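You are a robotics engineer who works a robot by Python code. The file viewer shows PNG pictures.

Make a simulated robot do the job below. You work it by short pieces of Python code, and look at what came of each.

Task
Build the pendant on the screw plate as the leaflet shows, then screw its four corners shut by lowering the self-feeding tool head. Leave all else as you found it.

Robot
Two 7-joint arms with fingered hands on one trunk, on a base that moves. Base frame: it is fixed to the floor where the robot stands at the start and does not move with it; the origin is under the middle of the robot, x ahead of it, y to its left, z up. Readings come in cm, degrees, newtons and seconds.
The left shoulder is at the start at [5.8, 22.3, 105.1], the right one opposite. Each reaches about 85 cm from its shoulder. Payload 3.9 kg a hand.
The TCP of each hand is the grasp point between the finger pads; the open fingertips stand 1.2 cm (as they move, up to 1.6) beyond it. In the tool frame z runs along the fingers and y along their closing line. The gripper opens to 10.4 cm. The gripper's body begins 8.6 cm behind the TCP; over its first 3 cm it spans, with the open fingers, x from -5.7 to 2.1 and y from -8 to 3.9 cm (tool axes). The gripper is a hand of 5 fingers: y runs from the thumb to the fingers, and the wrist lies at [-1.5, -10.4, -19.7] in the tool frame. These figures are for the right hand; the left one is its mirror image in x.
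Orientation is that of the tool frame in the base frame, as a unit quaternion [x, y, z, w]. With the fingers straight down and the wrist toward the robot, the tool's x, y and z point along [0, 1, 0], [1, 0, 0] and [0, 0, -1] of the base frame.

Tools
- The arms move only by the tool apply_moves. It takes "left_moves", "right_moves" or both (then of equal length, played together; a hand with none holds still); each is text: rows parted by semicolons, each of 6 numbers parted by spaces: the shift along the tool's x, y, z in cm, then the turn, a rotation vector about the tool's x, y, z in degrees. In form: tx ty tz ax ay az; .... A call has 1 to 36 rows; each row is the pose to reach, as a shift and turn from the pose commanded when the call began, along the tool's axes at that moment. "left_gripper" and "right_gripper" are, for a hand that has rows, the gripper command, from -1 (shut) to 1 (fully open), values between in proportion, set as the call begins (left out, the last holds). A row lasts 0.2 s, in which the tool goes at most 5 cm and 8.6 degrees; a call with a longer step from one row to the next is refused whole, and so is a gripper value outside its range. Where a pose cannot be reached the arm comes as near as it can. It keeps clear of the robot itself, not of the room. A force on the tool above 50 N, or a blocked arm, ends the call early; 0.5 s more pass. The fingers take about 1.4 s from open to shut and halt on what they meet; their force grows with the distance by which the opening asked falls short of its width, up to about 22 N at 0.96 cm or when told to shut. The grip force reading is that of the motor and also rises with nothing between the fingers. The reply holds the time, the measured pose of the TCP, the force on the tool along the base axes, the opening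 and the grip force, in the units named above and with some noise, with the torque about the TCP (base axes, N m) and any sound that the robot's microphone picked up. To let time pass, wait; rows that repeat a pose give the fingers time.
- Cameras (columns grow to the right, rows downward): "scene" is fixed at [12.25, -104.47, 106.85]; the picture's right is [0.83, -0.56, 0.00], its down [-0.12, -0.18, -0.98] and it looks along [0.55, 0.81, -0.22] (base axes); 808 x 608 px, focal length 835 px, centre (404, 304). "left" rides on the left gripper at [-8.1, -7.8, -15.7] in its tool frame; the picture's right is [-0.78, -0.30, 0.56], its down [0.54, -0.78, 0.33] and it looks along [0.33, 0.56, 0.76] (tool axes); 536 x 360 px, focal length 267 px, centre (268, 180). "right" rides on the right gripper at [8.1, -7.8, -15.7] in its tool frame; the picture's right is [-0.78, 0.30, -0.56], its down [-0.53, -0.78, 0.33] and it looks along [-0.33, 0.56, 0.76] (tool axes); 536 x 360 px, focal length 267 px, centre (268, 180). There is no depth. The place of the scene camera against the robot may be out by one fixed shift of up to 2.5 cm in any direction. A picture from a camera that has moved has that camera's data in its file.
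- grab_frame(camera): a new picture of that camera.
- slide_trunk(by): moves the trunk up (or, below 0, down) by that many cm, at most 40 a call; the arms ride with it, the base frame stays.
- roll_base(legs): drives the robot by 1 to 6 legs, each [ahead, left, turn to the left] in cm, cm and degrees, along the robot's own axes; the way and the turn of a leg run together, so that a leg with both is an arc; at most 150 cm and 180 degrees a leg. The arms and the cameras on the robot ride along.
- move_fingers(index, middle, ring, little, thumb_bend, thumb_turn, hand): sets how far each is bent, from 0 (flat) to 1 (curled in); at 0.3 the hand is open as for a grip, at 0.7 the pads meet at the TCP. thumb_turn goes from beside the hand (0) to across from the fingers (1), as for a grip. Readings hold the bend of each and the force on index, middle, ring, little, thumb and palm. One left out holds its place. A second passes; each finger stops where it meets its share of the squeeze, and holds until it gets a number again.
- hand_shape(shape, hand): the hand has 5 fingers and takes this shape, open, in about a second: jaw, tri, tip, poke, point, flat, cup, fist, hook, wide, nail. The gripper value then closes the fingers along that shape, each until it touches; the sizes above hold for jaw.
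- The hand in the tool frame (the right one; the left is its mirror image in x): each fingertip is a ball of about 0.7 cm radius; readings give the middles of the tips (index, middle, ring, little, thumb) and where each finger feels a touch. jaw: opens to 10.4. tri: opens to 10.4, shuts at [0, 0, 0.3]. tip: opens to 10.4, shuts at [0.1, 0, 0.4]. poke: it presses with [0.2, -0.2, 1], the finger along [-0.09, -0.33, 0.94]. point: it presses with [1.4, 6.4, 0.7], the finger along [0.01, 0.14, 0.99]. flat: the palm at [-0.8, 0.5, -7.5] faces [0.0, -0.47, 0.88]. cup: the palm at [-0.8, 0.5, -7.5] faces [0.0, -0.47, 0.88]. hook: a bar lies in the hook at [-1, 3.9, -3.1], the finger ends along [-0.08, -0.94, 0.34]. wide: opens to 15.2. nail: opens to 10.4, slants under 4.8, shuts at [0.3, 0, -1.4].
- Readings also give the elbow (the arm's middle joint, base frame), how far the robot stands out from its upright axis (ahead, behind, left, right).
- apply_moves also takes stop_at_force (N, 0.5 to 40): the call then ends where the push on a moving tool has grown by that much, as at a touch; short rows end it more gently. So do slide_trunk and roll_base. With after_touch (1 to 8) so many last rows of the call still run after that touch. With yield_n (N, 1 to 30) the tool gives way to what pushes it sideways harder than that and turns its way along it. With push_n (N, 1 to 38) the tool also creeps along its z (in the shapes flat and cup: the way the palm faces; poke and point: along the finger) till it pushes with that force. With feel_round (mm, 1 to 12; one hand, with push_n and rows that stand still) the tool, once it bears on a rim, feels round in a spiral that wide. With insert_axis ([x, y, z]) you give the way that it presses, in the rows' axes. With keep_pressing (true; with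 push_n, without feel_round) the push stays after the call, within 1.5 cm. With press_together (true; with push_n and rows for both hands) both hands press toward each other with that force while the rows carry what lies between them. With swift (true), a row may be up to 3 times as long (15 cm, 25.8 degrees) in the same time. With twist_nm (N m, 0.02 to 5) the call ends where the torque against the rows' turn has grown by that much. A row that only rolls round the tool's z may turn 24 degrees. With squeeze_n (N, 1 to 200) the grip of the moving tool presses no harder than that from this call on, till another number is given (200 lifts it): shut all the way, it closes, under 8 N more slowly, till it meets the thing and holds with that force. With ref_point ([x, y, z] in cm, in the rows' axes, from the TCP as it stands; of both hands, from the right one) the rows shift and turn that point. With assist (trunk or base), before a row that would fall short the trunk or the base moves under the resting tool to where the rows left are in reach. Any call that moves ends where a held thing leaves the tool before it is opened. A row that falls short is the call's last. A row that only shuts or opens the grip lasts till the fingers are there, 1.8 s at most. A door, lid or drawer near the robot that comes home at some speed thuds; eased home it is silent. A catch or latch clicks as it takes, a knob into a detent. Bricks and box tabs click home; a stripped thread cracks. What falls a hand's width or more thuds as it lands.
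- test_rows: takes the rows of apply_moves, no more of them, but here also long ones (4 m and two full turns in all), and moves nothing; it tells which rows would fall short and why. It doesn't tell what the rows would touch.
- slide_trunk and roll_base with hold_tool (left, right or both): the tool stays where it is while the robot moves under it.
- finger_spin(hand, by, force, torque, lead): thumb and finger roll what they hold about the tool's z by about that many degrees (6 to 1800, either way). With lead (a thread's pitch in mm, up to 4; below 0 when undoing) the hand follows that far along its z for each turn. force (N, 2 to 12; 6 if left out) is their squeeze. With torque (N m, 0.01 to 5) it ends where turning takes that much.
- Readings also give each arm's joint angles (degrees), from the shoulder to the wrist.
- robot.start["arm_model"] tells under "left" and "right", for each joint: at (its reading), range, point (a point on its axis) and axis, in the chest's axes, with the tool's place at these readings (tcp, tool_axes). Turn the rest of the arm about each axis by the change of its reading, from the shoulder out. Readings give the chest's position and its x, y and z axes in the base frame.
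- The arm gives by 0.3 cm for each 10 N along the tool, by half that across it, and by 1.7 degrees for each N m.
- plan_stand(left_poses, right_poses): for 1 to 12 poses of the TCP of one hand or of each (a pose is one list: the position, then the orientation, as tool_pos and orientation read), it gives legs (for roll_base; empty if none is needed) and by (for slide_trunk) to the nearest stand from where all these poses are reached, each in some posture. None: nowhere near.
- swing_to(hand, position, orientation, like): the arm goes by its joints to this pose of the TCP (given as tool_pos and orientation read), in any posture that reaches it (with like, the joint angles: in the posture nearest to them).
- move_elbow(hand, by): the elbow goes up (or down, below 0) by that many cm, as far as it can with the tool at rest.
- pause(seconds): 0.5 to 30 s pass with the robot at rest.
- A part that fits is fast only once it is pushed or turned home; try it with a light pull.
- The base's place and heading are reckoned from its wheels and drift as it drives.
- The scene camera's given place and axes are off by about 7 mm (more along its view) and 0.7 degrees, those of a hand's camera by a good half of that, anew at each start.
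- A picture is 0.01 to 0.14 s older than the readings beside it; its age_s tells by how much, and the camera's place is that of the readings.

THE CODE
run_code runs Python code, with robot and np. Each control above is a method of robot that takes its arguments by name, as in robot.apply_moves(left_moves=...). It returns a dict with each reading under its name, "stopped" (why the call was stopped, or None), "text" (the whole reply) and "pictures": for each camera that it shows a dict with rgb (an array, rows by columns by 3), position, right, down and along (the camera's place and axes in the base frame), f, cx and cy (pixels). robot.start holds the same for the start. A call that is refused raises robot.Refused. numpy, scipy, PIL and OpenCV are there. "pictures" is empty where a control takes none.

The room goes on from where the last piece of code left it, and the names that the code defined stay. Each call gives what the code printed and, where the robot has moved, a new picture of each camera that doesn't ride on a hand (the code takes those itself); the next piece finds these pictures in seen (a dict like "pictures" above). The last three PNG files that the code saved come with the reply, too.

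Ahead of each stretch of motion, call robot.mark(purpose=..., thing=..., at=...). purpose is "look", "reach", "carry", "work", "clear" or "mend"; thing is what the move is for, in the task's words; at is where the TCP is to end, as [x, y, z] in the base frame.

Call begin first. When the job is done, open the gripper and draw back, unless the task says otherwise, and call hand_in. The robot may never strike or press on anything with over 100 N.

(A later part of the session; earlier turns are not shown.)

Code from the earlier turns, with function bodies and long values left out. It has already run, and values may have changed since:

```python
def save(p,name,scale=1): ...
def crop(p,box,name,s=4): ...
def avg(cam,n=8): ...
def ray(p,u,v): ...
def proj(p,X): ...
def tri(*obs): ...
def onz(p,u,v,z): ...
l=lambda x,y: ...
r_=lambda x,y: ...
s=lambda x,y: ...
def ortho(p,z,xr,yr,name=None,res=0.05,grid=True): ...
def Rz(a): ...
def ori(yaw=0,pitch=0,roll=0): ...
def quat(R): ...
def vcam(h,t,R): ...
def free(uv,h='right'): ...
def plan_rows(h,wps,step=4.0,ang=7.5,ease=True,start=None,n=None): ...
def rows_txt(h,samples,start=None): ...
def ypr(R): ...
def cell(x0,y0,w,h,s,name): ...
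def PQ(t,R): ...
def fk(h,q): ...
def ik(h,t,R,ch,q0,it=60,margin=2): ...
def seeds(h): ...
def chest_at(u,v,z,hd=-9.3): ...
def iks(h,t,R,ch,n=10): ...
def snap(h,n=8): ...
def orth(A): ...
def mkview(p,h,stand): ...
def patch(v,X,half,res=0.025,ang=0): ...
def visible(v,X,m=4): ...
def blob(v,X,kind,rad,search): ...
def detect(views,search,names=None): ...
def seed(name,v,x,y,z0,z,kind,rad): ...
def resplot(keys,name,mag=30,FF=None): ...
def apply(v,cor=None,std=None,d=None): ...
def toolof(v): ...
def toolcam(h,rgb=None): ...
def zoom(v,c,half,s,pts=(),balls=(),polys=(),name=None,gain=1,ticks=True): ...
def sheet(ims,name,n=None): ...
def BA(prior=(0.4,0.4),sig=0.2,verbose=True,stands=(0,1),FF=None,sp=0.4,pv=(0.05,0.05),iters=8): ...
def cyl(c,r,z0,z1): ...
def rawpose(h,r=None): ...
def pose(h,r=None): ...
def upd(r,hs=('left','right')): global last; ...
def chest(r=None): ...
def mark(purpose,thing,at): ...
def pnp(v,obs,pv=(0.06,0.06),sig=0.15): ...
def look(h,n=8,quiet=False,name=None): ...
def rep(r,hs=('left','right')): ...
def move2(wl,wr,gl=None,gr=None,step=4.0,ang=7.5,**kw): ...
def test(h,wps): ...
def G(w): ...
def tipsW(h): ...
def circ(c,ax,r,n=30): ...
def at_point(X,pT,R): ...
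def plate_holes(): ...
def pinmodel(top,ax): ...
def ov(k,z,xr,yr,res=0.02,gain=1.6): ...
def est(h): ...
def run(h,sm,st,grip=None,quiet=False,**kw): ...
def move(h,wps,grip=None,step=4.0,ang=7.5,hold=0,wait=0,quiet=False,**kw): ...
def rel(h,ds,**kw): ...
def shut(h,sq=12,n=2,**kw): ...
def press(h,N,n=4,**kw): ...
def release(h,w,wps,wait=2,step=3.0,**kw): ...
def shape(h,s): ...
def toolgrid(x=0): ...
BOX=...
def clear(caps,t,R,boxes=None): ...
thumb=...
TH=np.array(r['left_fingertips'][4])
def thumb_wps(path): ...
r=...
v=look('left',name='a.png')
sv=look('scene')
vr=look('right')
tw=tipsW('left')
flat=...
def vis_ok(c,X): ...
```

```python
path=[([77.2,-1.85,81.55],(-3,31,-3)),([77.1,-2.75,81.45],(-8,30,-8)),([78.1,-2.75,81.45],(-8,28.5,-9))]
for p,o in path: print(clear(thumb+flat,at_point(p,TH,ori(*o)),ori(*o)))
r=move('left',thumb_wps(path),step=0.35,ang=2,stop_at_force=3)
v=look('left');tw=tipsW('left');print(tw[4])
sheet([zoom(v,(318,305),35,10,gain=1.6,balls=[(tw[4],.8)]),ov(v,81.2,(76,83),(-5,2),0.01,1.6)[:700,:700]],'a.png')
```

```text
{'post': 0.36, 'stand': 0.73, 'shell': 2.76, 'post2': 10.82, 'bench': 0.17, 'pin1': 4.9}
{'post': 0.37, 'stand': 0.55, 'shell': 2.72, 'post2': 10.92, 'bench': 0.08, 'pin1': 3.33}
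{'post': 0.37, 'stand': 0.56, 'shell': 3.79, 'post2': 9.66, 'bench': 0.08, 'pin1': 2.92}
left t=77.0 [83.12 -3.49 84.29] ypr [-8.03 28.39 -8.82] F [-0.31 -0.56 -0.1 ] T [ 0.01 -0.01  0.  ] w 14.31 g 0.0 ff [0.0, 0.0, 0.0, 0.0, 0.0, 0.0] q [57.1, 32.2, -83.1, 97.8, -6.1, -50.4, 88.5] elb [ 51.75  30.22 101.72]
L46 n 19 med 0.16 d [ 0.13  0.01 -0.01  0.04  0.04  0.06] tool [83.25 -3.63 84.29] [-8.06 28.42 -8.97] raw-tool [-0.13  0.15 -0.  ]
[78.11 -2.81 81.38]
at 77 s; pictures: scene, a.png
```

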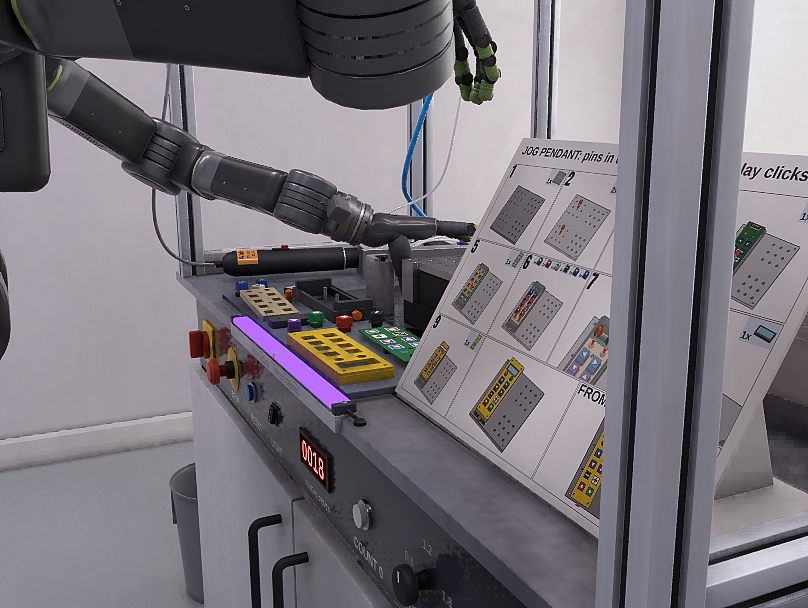

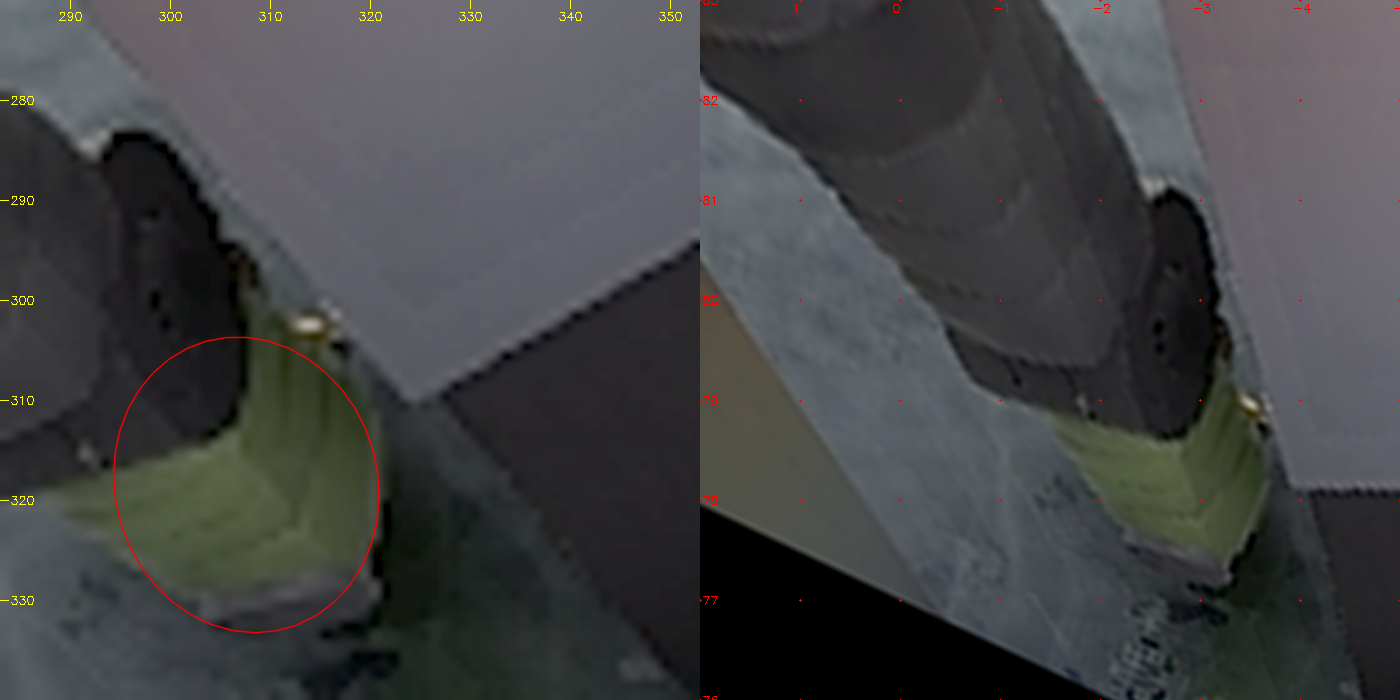

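```python
path=[([78.8,-2.7,81.5],(-8,27,-10)),([79.5,-2.3,81.55],(-7,25,-11)),([81.2,-2.15,81.55],(-5,23,-14))]
for p,o in path: print(clear(thumb+flat,at_point(p,TH,ori(*o)),ori(*o)))
r=move('left',thumb_wps(path),step=0.3,ang=2,stop_at_force=3)
v=look('left');tw=tipsW('left');print(tw[4])
sheet([zoom(v,(305,295),35,10,gain=1.6,balls=[(tw[4],.8)]),ov(v,81.2,(79,86),(-5,2),0.01,1.6)[:700,:700]],'a.png');save(v,'b.png',2)
```

```text
{'post': 0.44, 'stand': 0.7, 'shell': 4.59, 'post2': 8.68, 'bench': 0.13, 'pin1': 2.92}
{'post': 0.65, 'stand': 0.6, 'shell': 5.42, 'post2': 7.44, 'bench': 0.18, 'pin1': 3.54}
{'post': 0.85, 'stand': 0.26, 'shell': 6.9, 'post2': 5.23, 'bench': 0.18, 'pin1': 4.66}
left t=80.3 [86.46 -2.75 83.91] ypr [ -5.23  23.23 -14.01] F [0.22 0.54 0.6 ] T [-0.02 -0.01  0.02] w 14.34 g 0.4 ff [0.0, 0.0, 0.1, 0.0, 0.1, 0.1] q [61.2, 31.1, -83.1, 89.3, 5.5, -42.7, 86.7] elb [ 52.96  29.43 103.1 ]
L47 n 19 med 0.16 d [ 0.11  0.04 -0.15  0.02  0.02  0.08] tool [86.62 -2.82 83.99] [ -5.23  23.27 -14.13] raw-tool [-0.15  0.07 -0.08]
[81.21 -2.24 81.55]
at 80 s; pictures: scene, a.png, b.png
```

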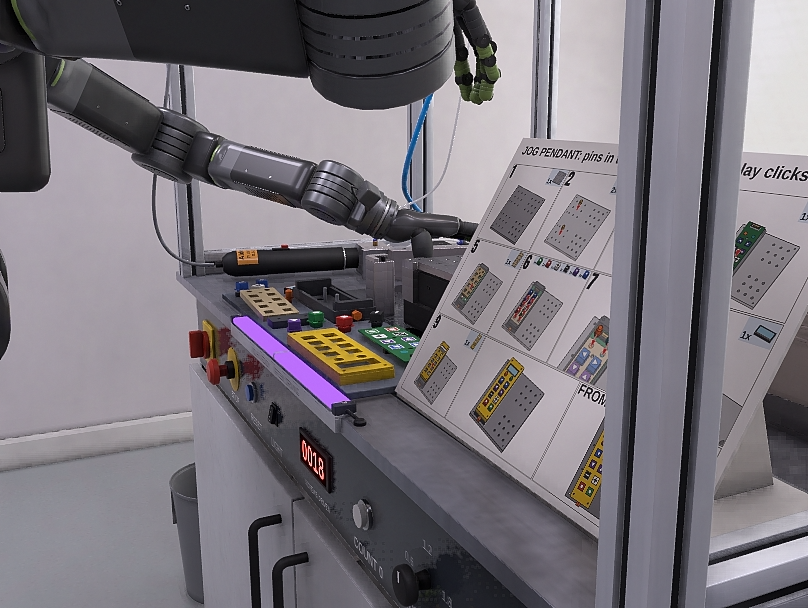

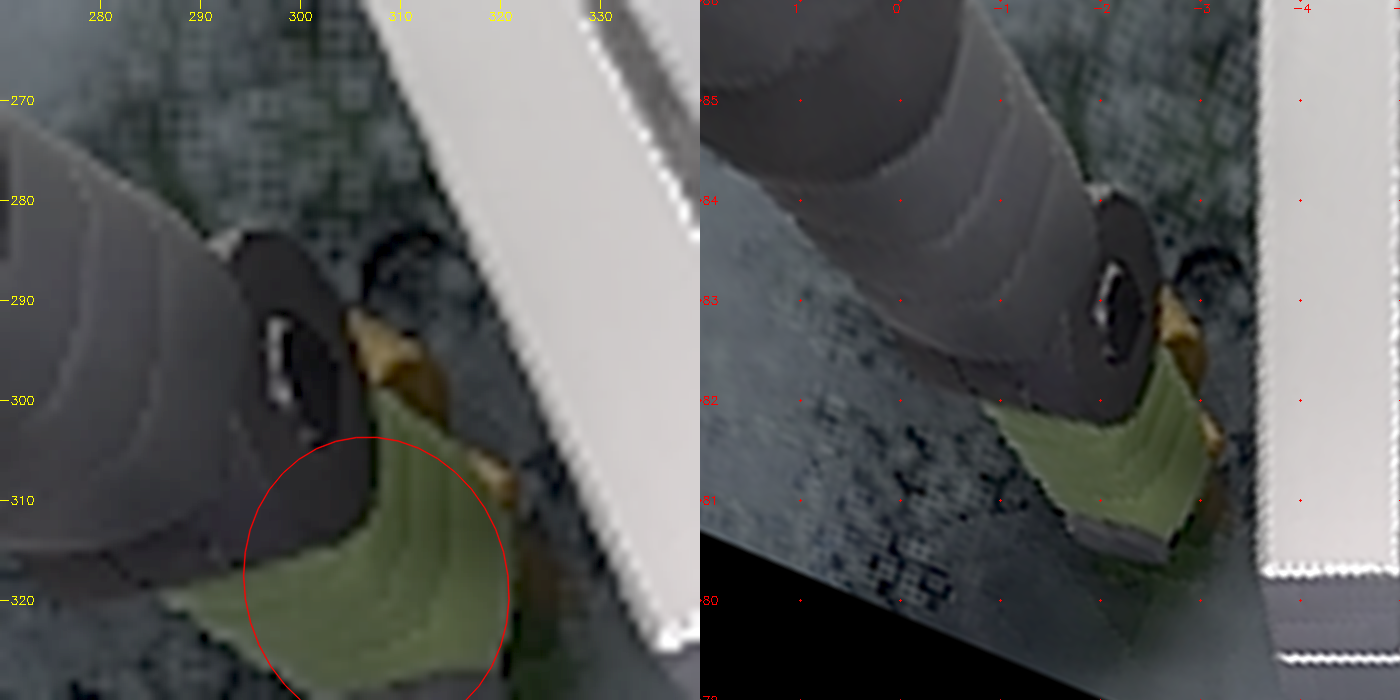

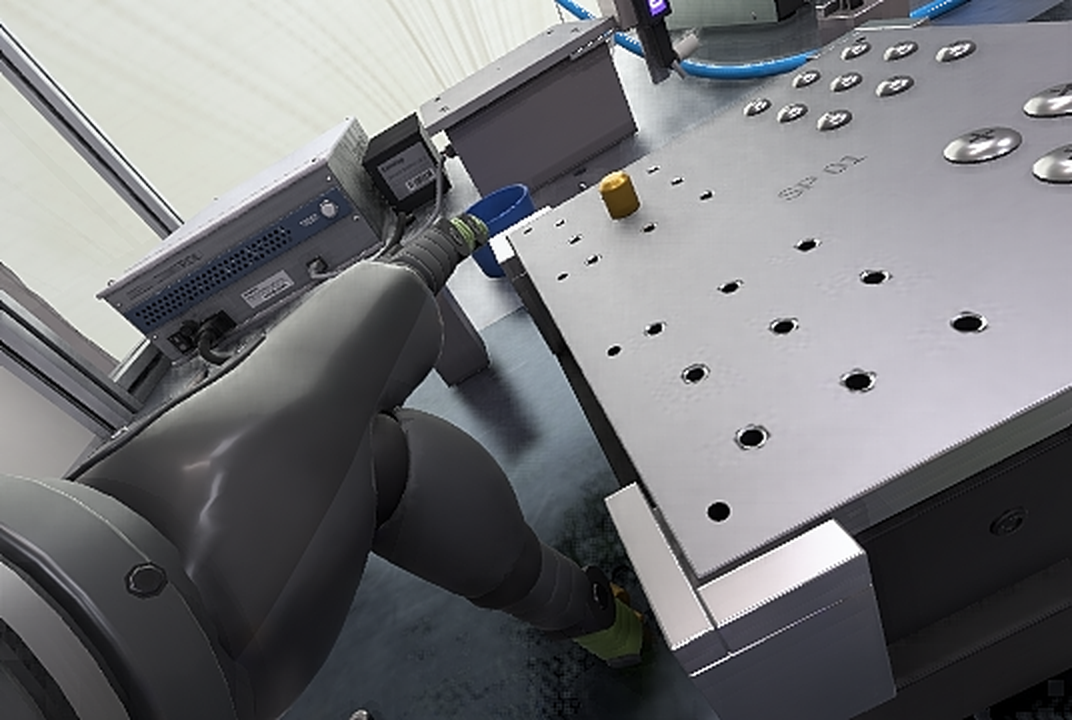

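```python
path=[([82.3,-1.45,81.55],(-4,22,-11)),([83.4,-0.6,81.55],(-3,21,-8))]
for p,o in path: print(clear(thumb+flat,at_point(p,TH,ori(*o)),ori(*o)))
r=move('left',thumb_wps(path),step=0.3,ang=2,stop_at_force=3)
if not r['stopped']:
    r=move('left',thumb_wps([([82.9,-0.8,82.2],(-3,21,-8)),([82.5,-0.5,88],(-8,15,-10))])+[([84,2,93],ori(-25,0,-12))],step=3)
v=look('left',name='b.png')
ov(v,81.15,(80,90),(-5,5),0.01,1.4);sheet([ov(v,81.15,(80,90),(-5,5),0.012,1.4)],'a.png')
```

```text
{'post': 1.29, 'stand': 0.59, 'shell': 7.65, 'post2': 3.86, 'bench': 0.17, 'pin1': 5.58}
{'post': 1.92, 'stand': 1.4, 'shell': 8.45, 'post2': 2.6, 'bench': 0.17, 'pin1': 6.53}
left t=82.8 [88.94 -0.84 83.67] ypr [-3.13 21.23 -7.97] F [ 0.94 -0.15  0.1 ] T [-0.01 -0.02  0.03] w 14.34 g 0.0 ff [0.0, 0.0, 0.0, 0.1, 0.1, 0.0] q [65.4, 28.4, -85.8, 84.4, 10.1, -47.7, 83.8] elb [ 54.83  28.34 104.58]
left t=84.7 [84.09  2.09 92.98] ypr [-24.78   0.05 -12.12] F [ 1.15 -0.22  0.1 ] T [-0.02 -0.    0.03] w 14.34 g 0.0 ff [0.0, 0.0, 0.1, 0.0, 0.1, 0.0] q [84.9, 37.5, -89.4, 85.3, 78.1, -47.4, 29.9] elb [ 55.02  32.59 114.53]
L48 n 22 med 0.14 d [ 0.03 -0.09  0.   -0.05  0.05  0.  ] tool [84.04  2.03 93.04] [-24.77   0.13 -12.12] raw-tool [ 0.05  0.06 -0.06]
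at 85 s; pictures: scene, b.png, a.png
```

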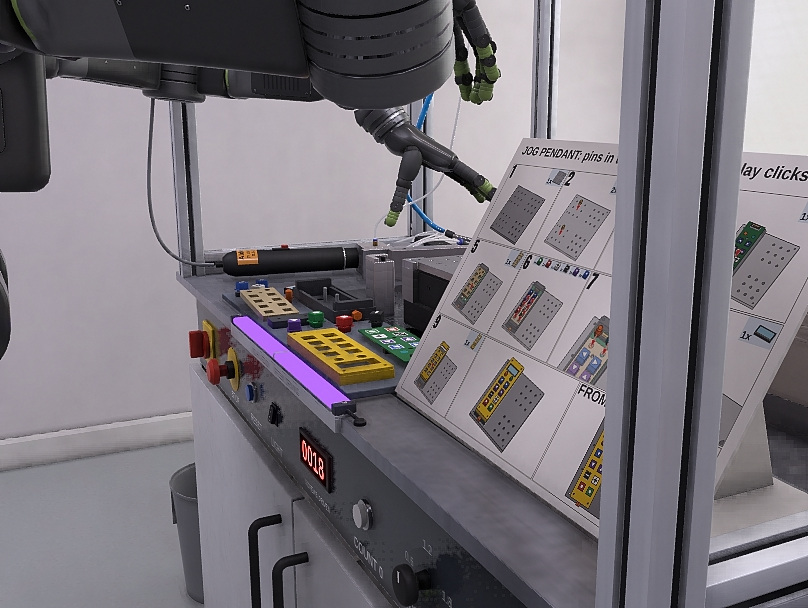

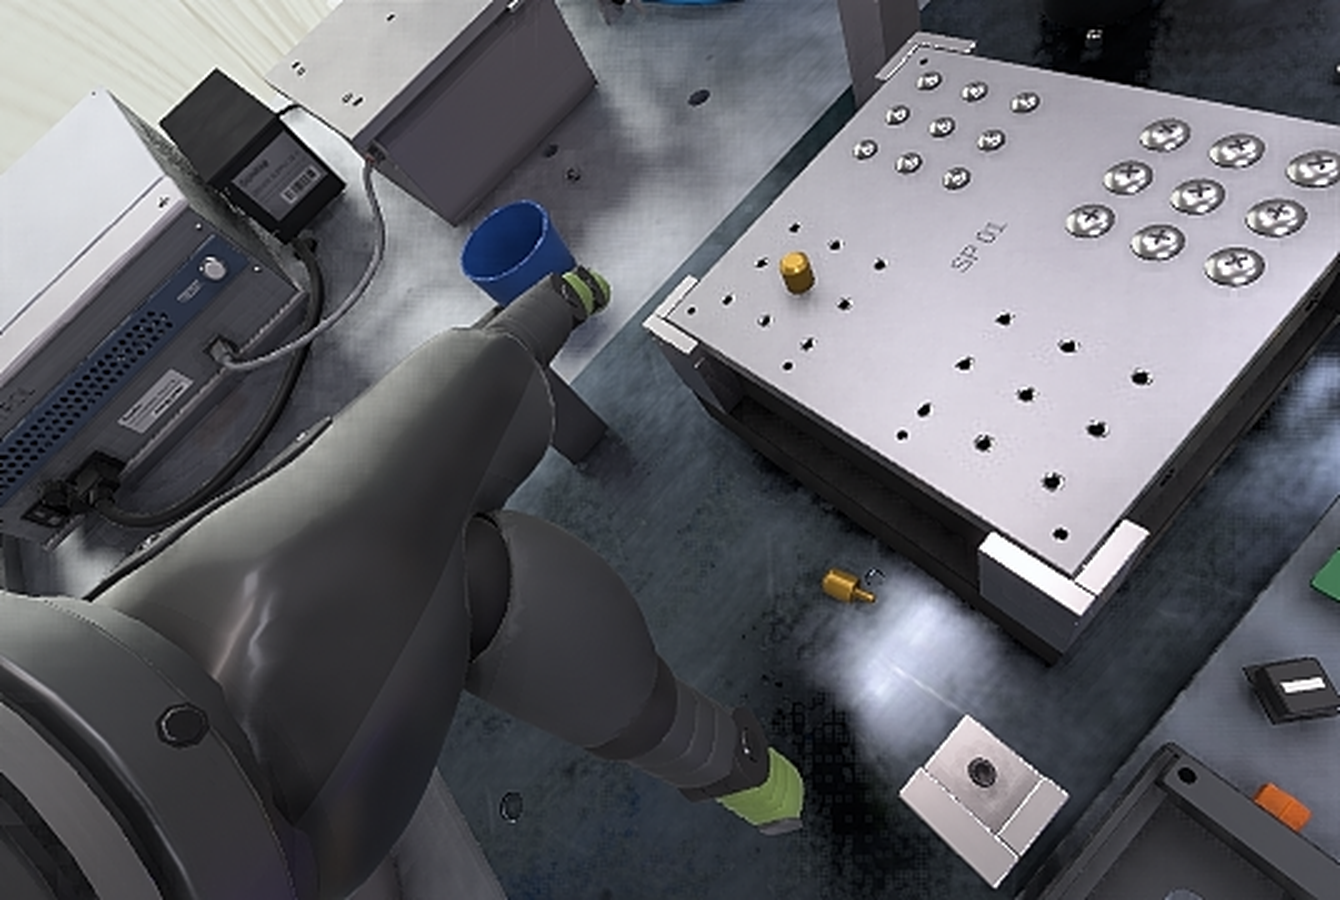

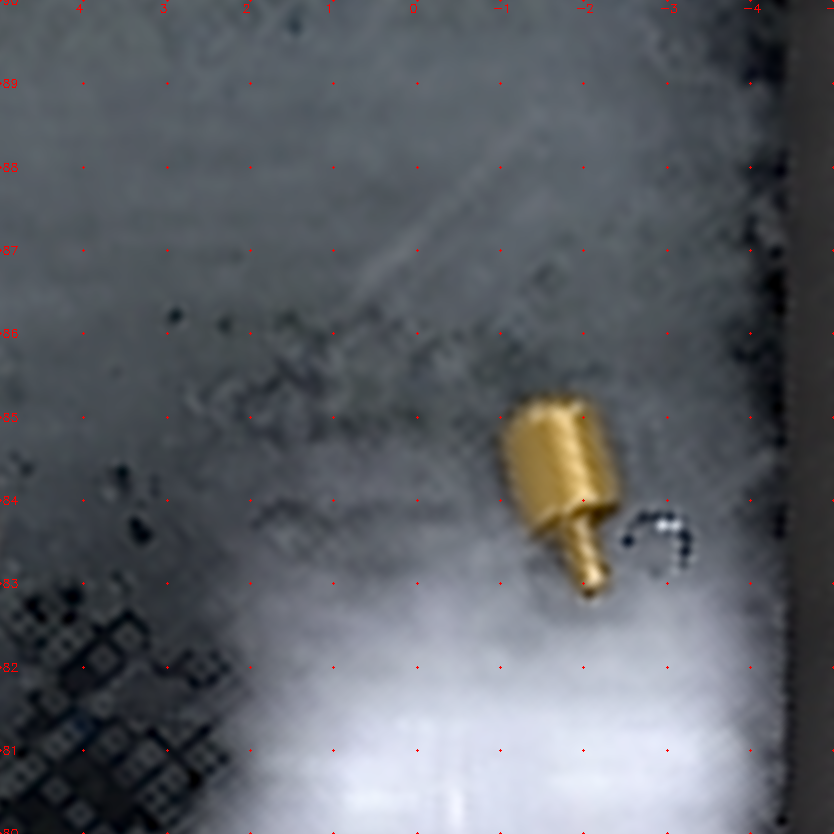

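```python
path=[([81.3,-1.3,85],(0,21,-10)),([81.45,-1.55,81.45],(0,22,-11)),([83.2,-2.25,81.45],(1,22,-12)),([84.1,-2.65,81.45],(2,22,-13))]
for p,o in path: print(clear(thumb+flat,at_point(p,TH,ori(*o)),ori(*o)))
r=move('left',thumb_wps([([80.5,0,90],(-5,15,-10))]+path[:1]),step=3.5,hold=1)
v=look('left')
r=move('left',thumb_wps(path[1:2]),step=1.0,stop_at_force=3)
v=look('left');print(tipsW('left')[4])
r=move('left',thumb_wps(path[2:]),step=0.3,stop_at_force=3)
v=look('left');tw=tipsW('left');print(tw[4])
sheet([zoom(v,(305,295),35,10,gain=1.6,balls=[(tw[4],.8)]),ov(v,81.2,(81,88),(-5,2),0.01,1.6)[:700,:700]],'a.png')
```

```text
{'post': 3.02, 'stand': 2.28, 'shell': 7.91, 'post2': 5.97, 'bench': 3.62, 'pin1': 6.95}
{'post': 1.03, 'stand': 1.33, 'shell': 7.05, 'post2': 4.69, 'bench': 0.07, 'pin1': 6.13}
{'post': 1.3, 'stand': 0.94, 'shell': 7.79, 'post2': 2.98, 'bench': 0.07, 'pin1': 5.9}
{'post': 1.61, 'stand': 0.93, 'shell': 8.16, 'post2': 2.13, 'bench': 0.07, 'pin1': 5.88}
left t=86.4 [86.95 -1.32 87.29] ypr [-0.18 20.98 -9.69] F [0.  0.  0.3] T [-0.01 -0.    0.  ] w 14.34 g 0.1 ff [0.0, 0.0, 0.0, 0.1, 0.0, 0.0] q [69.5, 30.8, -88.1, 92.7, 12.6, -54.7, 88.2] elb [ 55.15  29.23 106.81]
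L49 n 18 med 0.15 d [ 0.06 -0.17 -0.04  0.05  0.04  0.07] tool [86.98 -1.35 87.29] [-0.11 20.89 -9.81] raw-tool [-0.03  0.04  0.  ]
left t=88.3 [86.81 -1.7  83.59] ypr [  0.08  21.78 -10.76] F [ 0.14 -0.89  0.2 ] T [ 0.03 -0.01 -0.03] w 14.34 g 0.0 ff [0.1, 0.1, 0.0, 0.0, 0.0, 0.0] q [65.7, 29.4, -89.1, 89.3, 6.1, -51.6, 92.6] elb [ 54.47  28.81 104.91]
L50 n 18 med 0.14 d [ 0.05  0.01  0.03  0.05 -0.01  0.05] tool [86.9  -1.73 83.63] [  0.13  21.89 -10.75] raw-tool [-0.09  0.03 -0.04]
[81.4  -1.65 81.32]
left t=91.1 [89.57 -2.51 83.96] ypr [  2.    21.86 -13.03] F [ 0.21 -0.07 -0.4 ] T [0.01 0.01 0.01] w 14.34 g 0.2 ff [0.0, 0.0, 0.1, 0.1, 0.0, 0.0] q [65.9, 26.2, -87.3, 82.5, 7.4, -47.8, 92.4] elb [ 55.23  26.94 104.63]
L51 n 16 med 0.11 d [ 0.08 -0.   -0.05  0.03 -0.01  0.05] tool [89.6  -2.51 83.86] [  1.99  21.95 -13.12] raw-tool [-0.02 -0.01  0.1 ]
[84.1  -2.61 81.54]
at 91 s; pictures: scene, a.png
```

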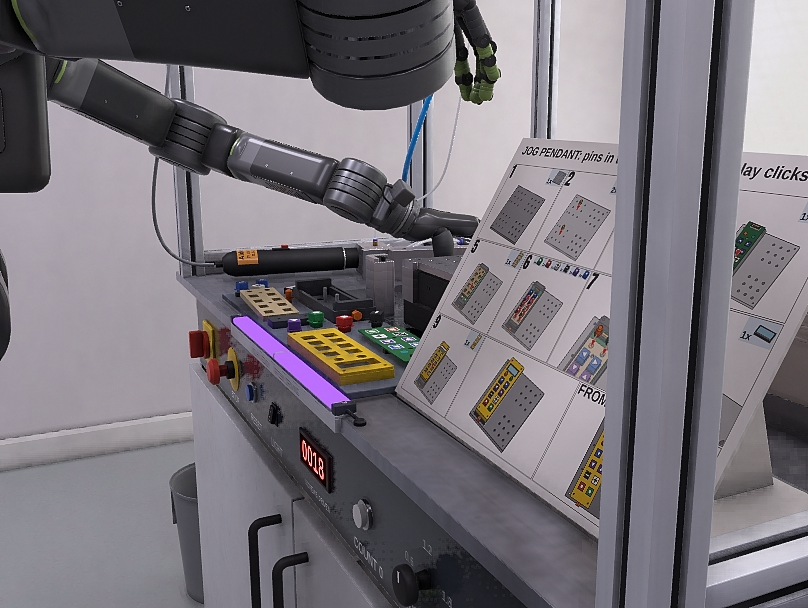

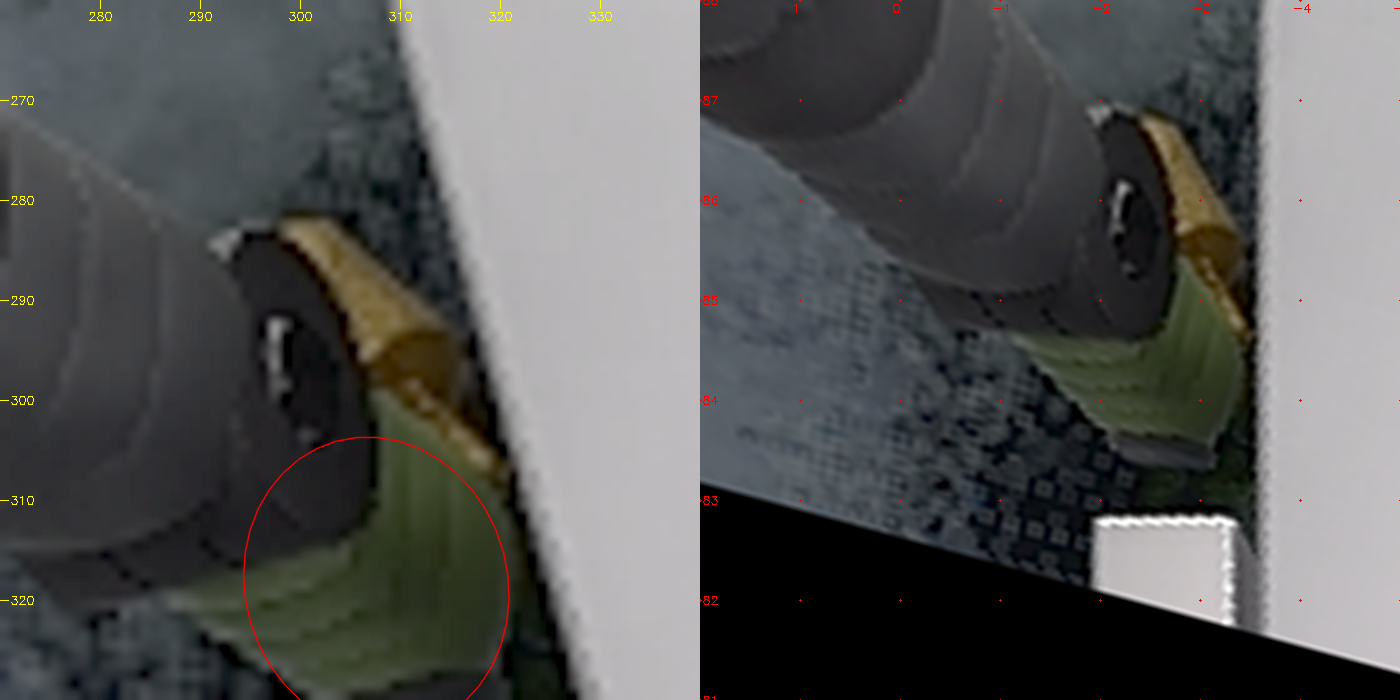

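```python
BOX['stand']=([76.2,-23.8,80],[96.7,-4.3,83.6]);BOX['plate']=([76.9,-23.2,80],[96,-5.2,89.15]);BOX['br1']=([76.2,-7.7,80],[79.6,-4.4,89.2]);BOX['br2']=([93.3,-7.7,80],[96.8,-4.4,89.2])
path=[([83.4,-2.65,81.45],(2,23,-13)),([83.35,-3.25,81.4],(2,24,-14)),([85.3,-3.25,81.4],(2,25,-14))]
for p,o in path: print(clear(thumb+flat,at_point(p,TH,ori(*o)),ori(*o)))
r=move('left',thumb_wps(path),step=0.3,stop_at_force=3)
v=look('left');tw=tipsW('left');print(tw[4])
if not r['stopped']:
    r=move('left',thumb_wps([([84.5,-2.9,82.2],(2,24,-14)),([84,-1.0,88],(-3,15,-16))])+[([86,2,93],ori(-15,0,-25))],step=3)
v=look('left',name='b.png')
sheet([ov(v,81.15,(81,91),(-6,4),0.012,1.4)],'a.png')
```

```text
{'post': 1.14, 'stand': 0.83, 'shell': 7.62, 'post2': 3.0, 'bench': 0.08, 'pin1': 5.78, 'plate': 1.73, 'br1': 2.5, 'br2': 0.92}
{'post': 0.87, 'stand': 0.23, 'shell': 7.32, 'post2': 3.3, 'bench': 0.03, 'pin1': 5.26, 'plate': 1.13, 'br1': 2.07, 'br2': 0.6}
{'post': 1.55, 'stand': 0.23, 'shell': 8.02, 'post2': 1.8, 'bench': 0.03, 'pin1': 5.54, 'plate': 1.13, 'br1': 3.11, 'br2': 1.13}
left t=94.2 [90.58 -3.19 84.01] ypr [  1.93  24.79 -14.07] F [ 0.05 -0.3   0.  ] T [-0.01 -0.   -0.01] w 14.34 g 0.0 ff [0.1, 0.1, 0.0, 0.0, 0.0, 0.1] q [65.1, 24.9, -87.0, 80.2, 2.6, -45.7, 95.2] elb [ 55.29  26.24 103.82]
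L52 n 16 med 0.11 d [ 0.13  0.06  0.04  0.11 -0.05  0.05] tool [90.66 -3.25 84.05] [  1.94  24.92 -14.19] raw-tool [-0.08  0.06 -0.04]
[85.29 -3.34 81.46]
left t=96.2 [85.71  2.23 92.89] ypr [-15.18   0.13 -24.95] F [ 0.02  0.51 -0.2 ] T [-0.01 -0.    0.  ] w 14.34 g 0.0 ff [0.0, 0.0, 0.0, 0.0, 0.0, 0.0] q [86.2, 38.7, -93.8, 81.3, 88.0, -38.1, 35.4] elb [ 54.61  33.03 114.7 ]
L53 n 22 med 0.16 d [ 0.02 -0.05  0.   -0.07  0.02  0.07] tool [85.72  2.08 93.1 ] [-15.06   0.09 -25.02] raw-tool [-0.02  0.15 -0.21]
at 96 s; pictures: scene, b.png, a.png
```

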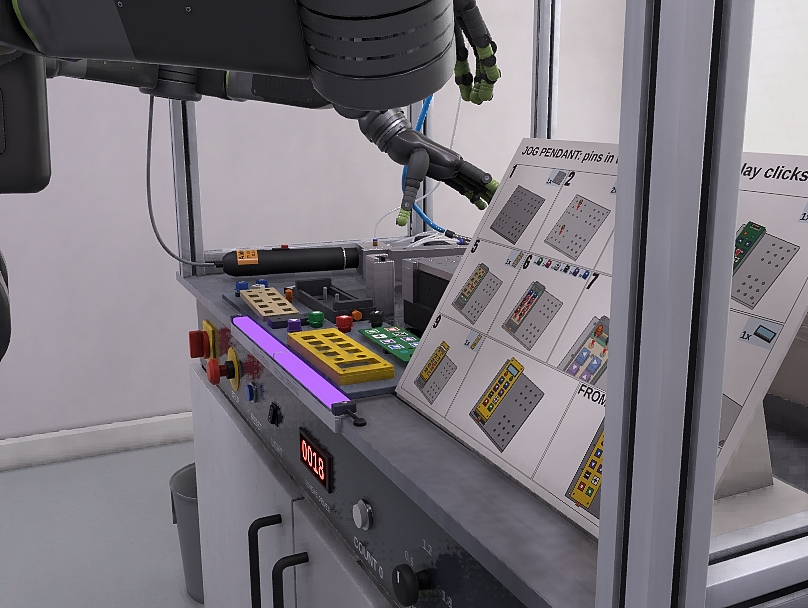

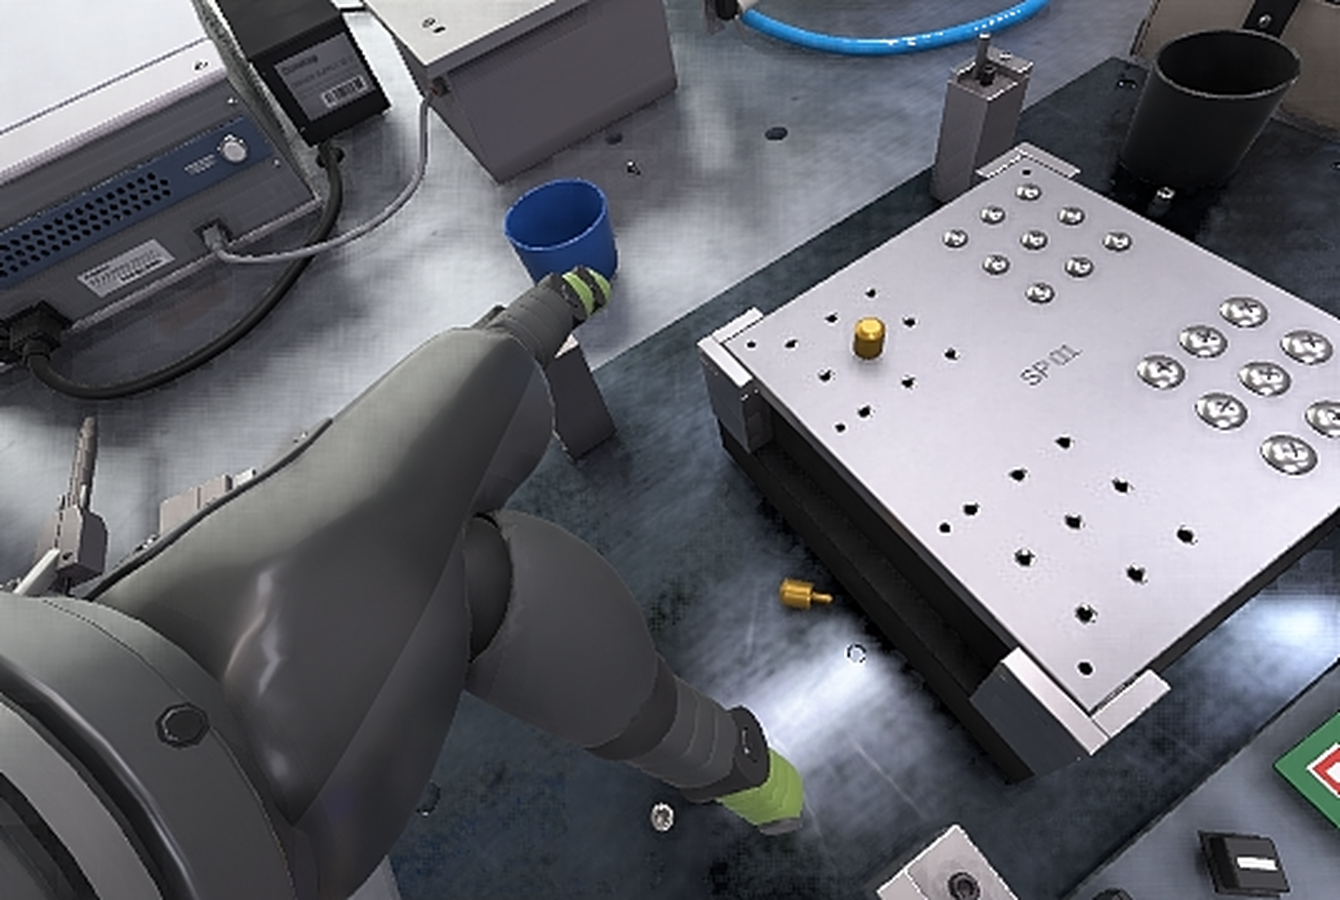

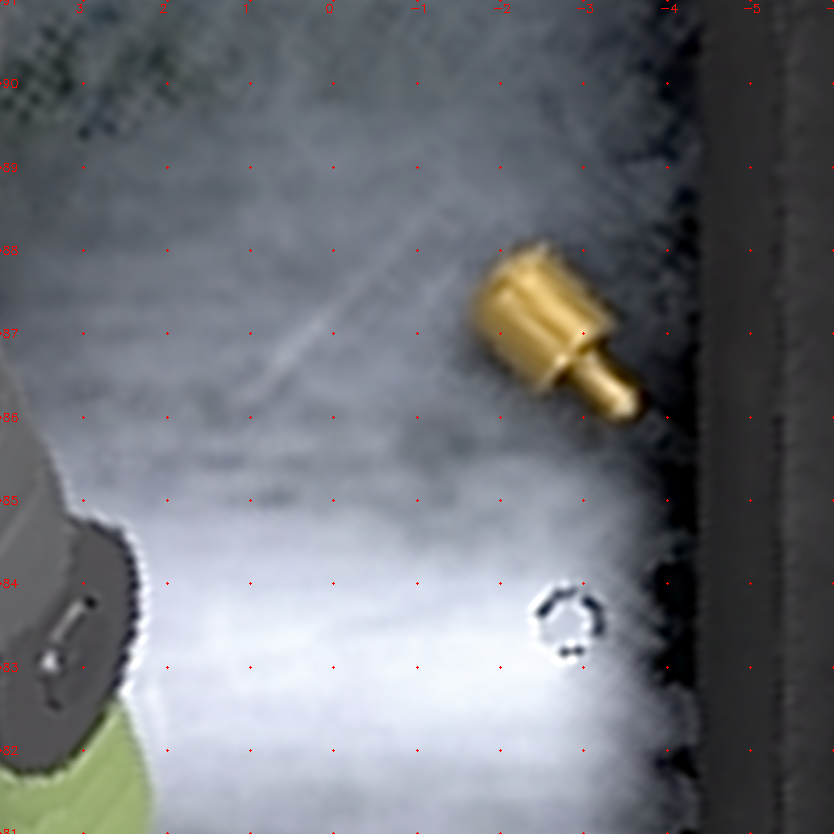

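```python
PT=np.array([0,-0.05,0.33]);Rg=ori(-31,0,-40);pc=np.array([87.2,-2.5,81.4])
tipcaps=[([0,1.75,.38],[-.2,2.8,-1],.72,.8),([-.2,2.8,-1],[-.6,3.3,-3.3],.8,.9),([-.6,3.3,-3.3],[-1.3,3,-8.3],.9,1),([0,-1.85,.25],[-.3,-2.9,-1.6],.8,.85),([-.3,-2.9,-1.6],[-.7,-3.6,-5],.85,1.05),([-.9,-3.3,-6.8],[-1.2,-2.9,-9.3],1.45,1.4),([.8,2.9,-3],[.9,.5,-3.3],.85,.85),([2.5,2.7,-3.1],[2.5,.3,-3.4],.85,.85),([4.2,1.8,-4],[4,0,-4.3],.8,.8)]+thumb[2:]+flat[-1:]
print(clear(tipcaps,at_point(pc,PT,Rg),Rg))
test('left',[(at_point(pc+[0.5,1.2,3.5],PT,Rg),Rg),(at_point(pc,PT,Rg),Rg),(at_point(pc+[0,2,11],PT,Rg),Rg),([82,-5,96],ori(-60,0,5)),([81.4,-9.7,92],ori(-85,0,50))])
```

```text
{'post': 7.53, 'stand': 0.13, 'shell': 11.78, 'post2': 7.0, 'bench': 0.09, 'pin1': 4.88, 'plate': 1.03, 'br1': 5.93, 'br2': 1.98}
TEST every row is in reach
at 96 s; pictures: scene
```

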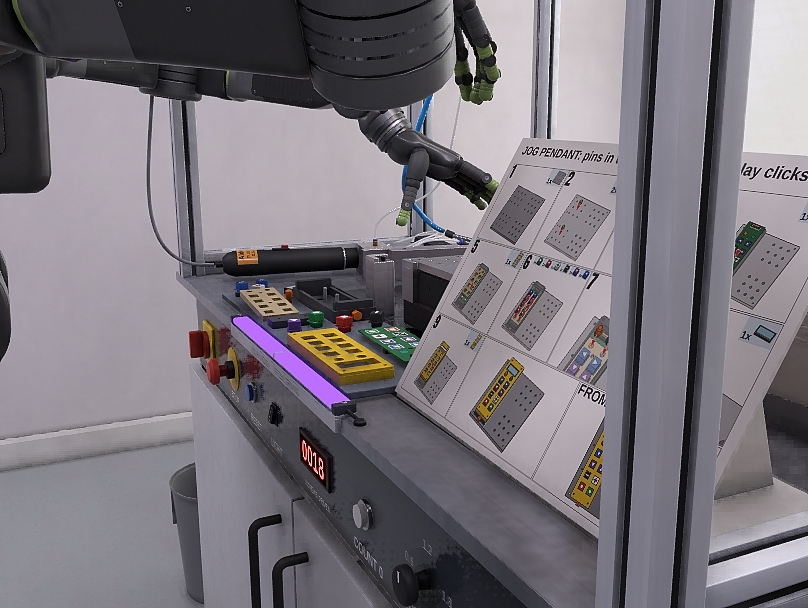

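```python
mark('mend','second pin',at_point(pc,PT,Rg))
r=shape('left','tip')
r=move('left',[(at_point(pc+[0,3,8],PT,Rg),Rg)],grip=G(1.8),step=1,ang=3,hold=2);print(r['left_fingertips'])
r=move('left',[(at_point(pc+[0.1,0.7,2.3],PT,Rg),Rg)],step=2,hold=2,stop_at_force=4);print(r['left_fingertips'])
v=look('left',name='b.png');tw=tipsW('left');print(tw[[0,4]])
ax=np.array([-0.71,-0.71,0]);pm=pinmodel(np.array([87.2,-2.5,81.15])-0.71*ax,ax)
sheet([zoom(v,proj(v,pc),35,10,gain=1.4,polys=pm,balls=[(tw[0],.7),(tw[4],.8)]),ov(v,81.15,(83.5,90.5),(-6,1),0.01,1.4)[:700,:700]],'a.png')
```

```text
[[-0.08, 6.04, 0.05], [0.9, -0.37, -4.17], [2.58, -0.69, -5.1], [3.67, -0.75, -5.5], [-0.01, -5.94, 0.29]] 9.16
left t=99.4 [87.38  0.76 89.52] ypr [-31.08   0.37 -40.12] F [ 0.3   0.05 -0.3 ] T [-0.04 -0.01 -0.01] w 1.75 g 0.1 ff [0.0, 0.1, 0.1, 0.0, 0.0, 0.1] q [72.8, 26.5, -75.6, 48.9, 122.0, -54.5, -15.4] elb [ 56.73  27.12 108.5 ]
  >> left_mean force [-0.01, -0.03, -0.14]
[[0.03, 1.62, 0.38], [0.75, -0.3, -4.68], [2.52, -0.68, -5.49], [3.59, -0.8, -6.22], [0.04, -1.68, 0.24]]
left t=102.4 [87.48 -1.59 83.98] ypr [-31.15   0.18 -40.03] F [-0.66 -0.31  0.8 ] T [ 0.   -0.01  0.  ] w 1.75 g 0.1 ff [0.0, 0.0, 0.0, 0.0, 0.0, 0.0] q [67.9, 19.6, -73.3, 39.6, 121.3, -53.0, -22.1] elb [ 57.07  23.6  105.33]
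  >> left_mean force [-0.03, -0.07, -0.35]
[[0.03, 1.62, 0.38], [0.75, -0.3, -4.68], [2.52, -0.68, -5.49], [3.59, -0.8, -6.22], [0.04, -1.68, 0.24]]
L54 n 20 med 0.21 d [-0.05 -0.09  0.06  0.04 -0.02  0.07] tool [87.44 -1.72 84.01] [-31.     0.2  -40.05] raw-tool [ 0.04  0.12 -0.03]
[[88.72 -2.74 83.71]
 [85.94 -0.96 83.8 ]]
at 102 s; pictures: scene, b.png, a.png
```

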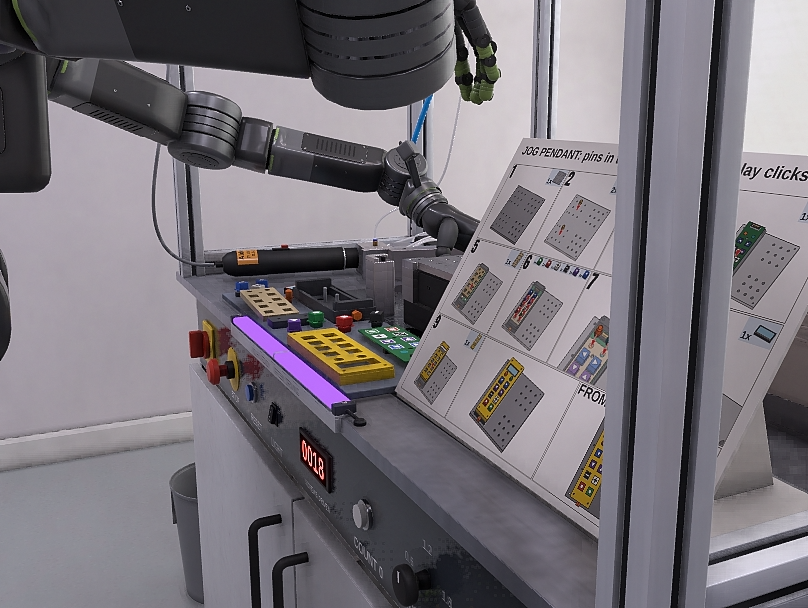

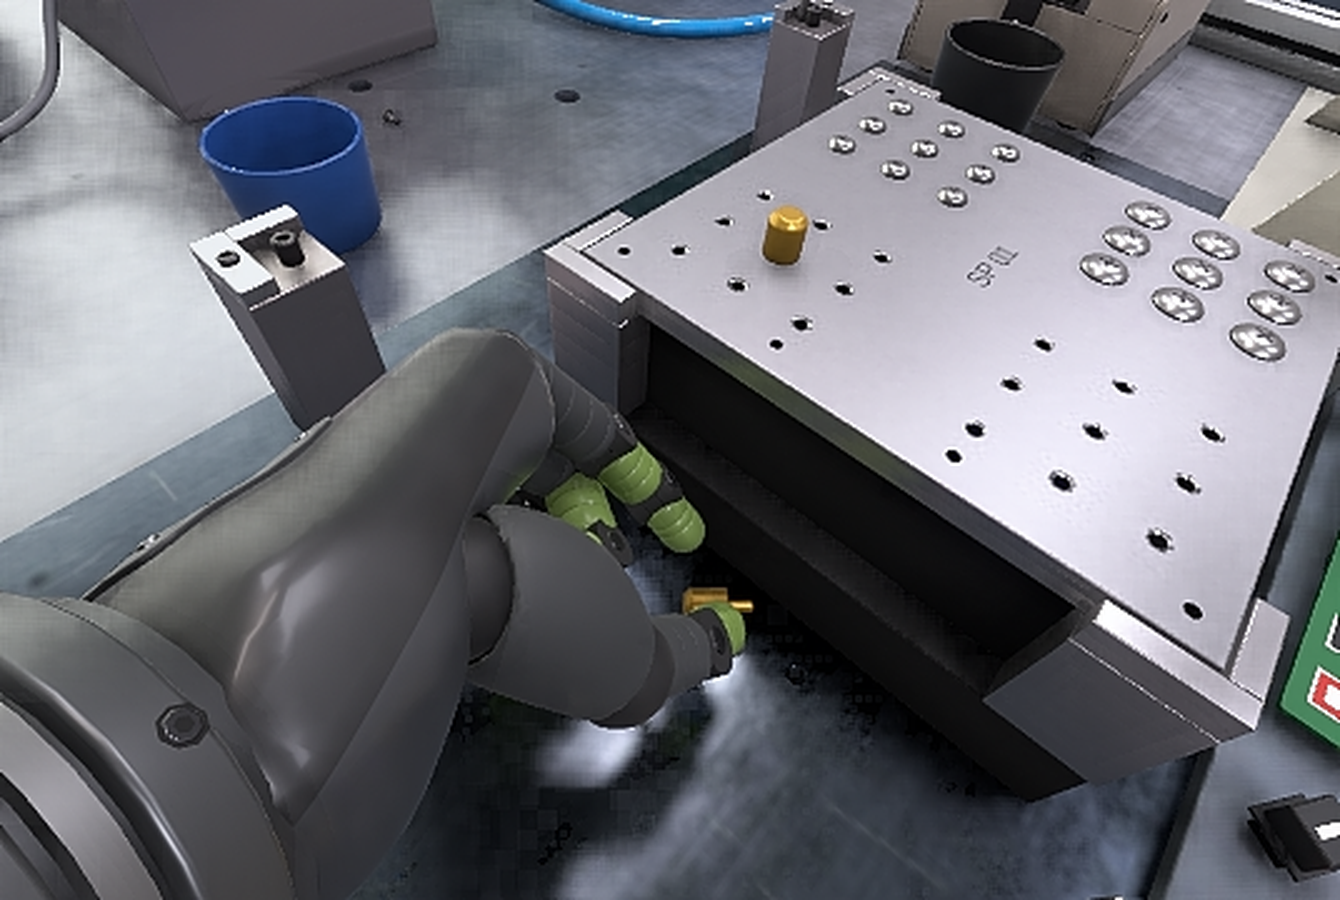

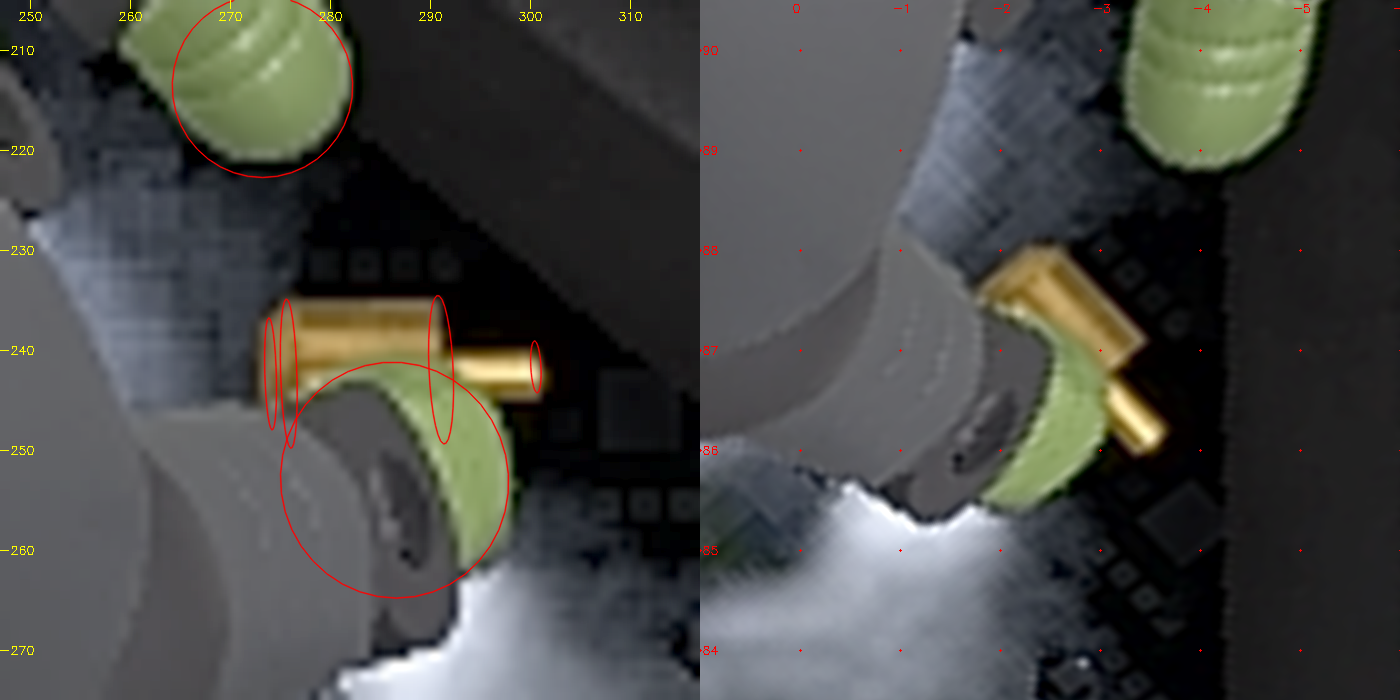

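```python
pc=np.array([87.2,-2.43,81.33]);PT=np.array([0,-0.03,0.31])
r=move('left',[(at_point(pc+[0,0.05,1.2],PT,Rg),Rg),(at_point(pc,PT,Rg),Rg)],step=0.35,hold=1,stop_at_force=2.5)
v=look('left');tw=tipsW('left');print(tw[[0,4]],tw[[0,4]].mean(0))
sheet([zoom(v,proj(v,pc),35,10,gain=1.4,polys=pm,balls=[(tw[0],.7),(tw[4],.8)]),ov(v,81.15,(83.5,90.5),(-6,1),0.01,1.4)[:700,:700]],'a.png')
```

```text
left t=104.6 [87.47 -2.07 81.57] ypr [-31.01   0.13 -40.05] F [0.18 0.13 2.4 ] T [-0.    0.03  0.02] w 1.72 g 0.1 ff [0.0, 0.0, 0.1, 0.0, 1.8, 0.1] q [66.0, 16.4, -71.8, 34.2, 121.5, -53.2, -26.2] elb [ 56.94  21.71 104.3 ]
  >> left_touch [None, None, None, None, [0.45, -1.88, 1.15]]
L55 n 20 med 0.21 d [-0.05 -0.11  0.04 -0.01 -0.08  0.04] tool [87.37 -2.23 81.59] [-30.96   0.22 -40.09] raw-tool [ 0.1   0.15 -0.02]
[[88.65 -3.25 81.28]
 [85.81 -1.68 81.42]] [87.23 -2.47 81.35]
at 105 s; pictures: scene, a.png
```

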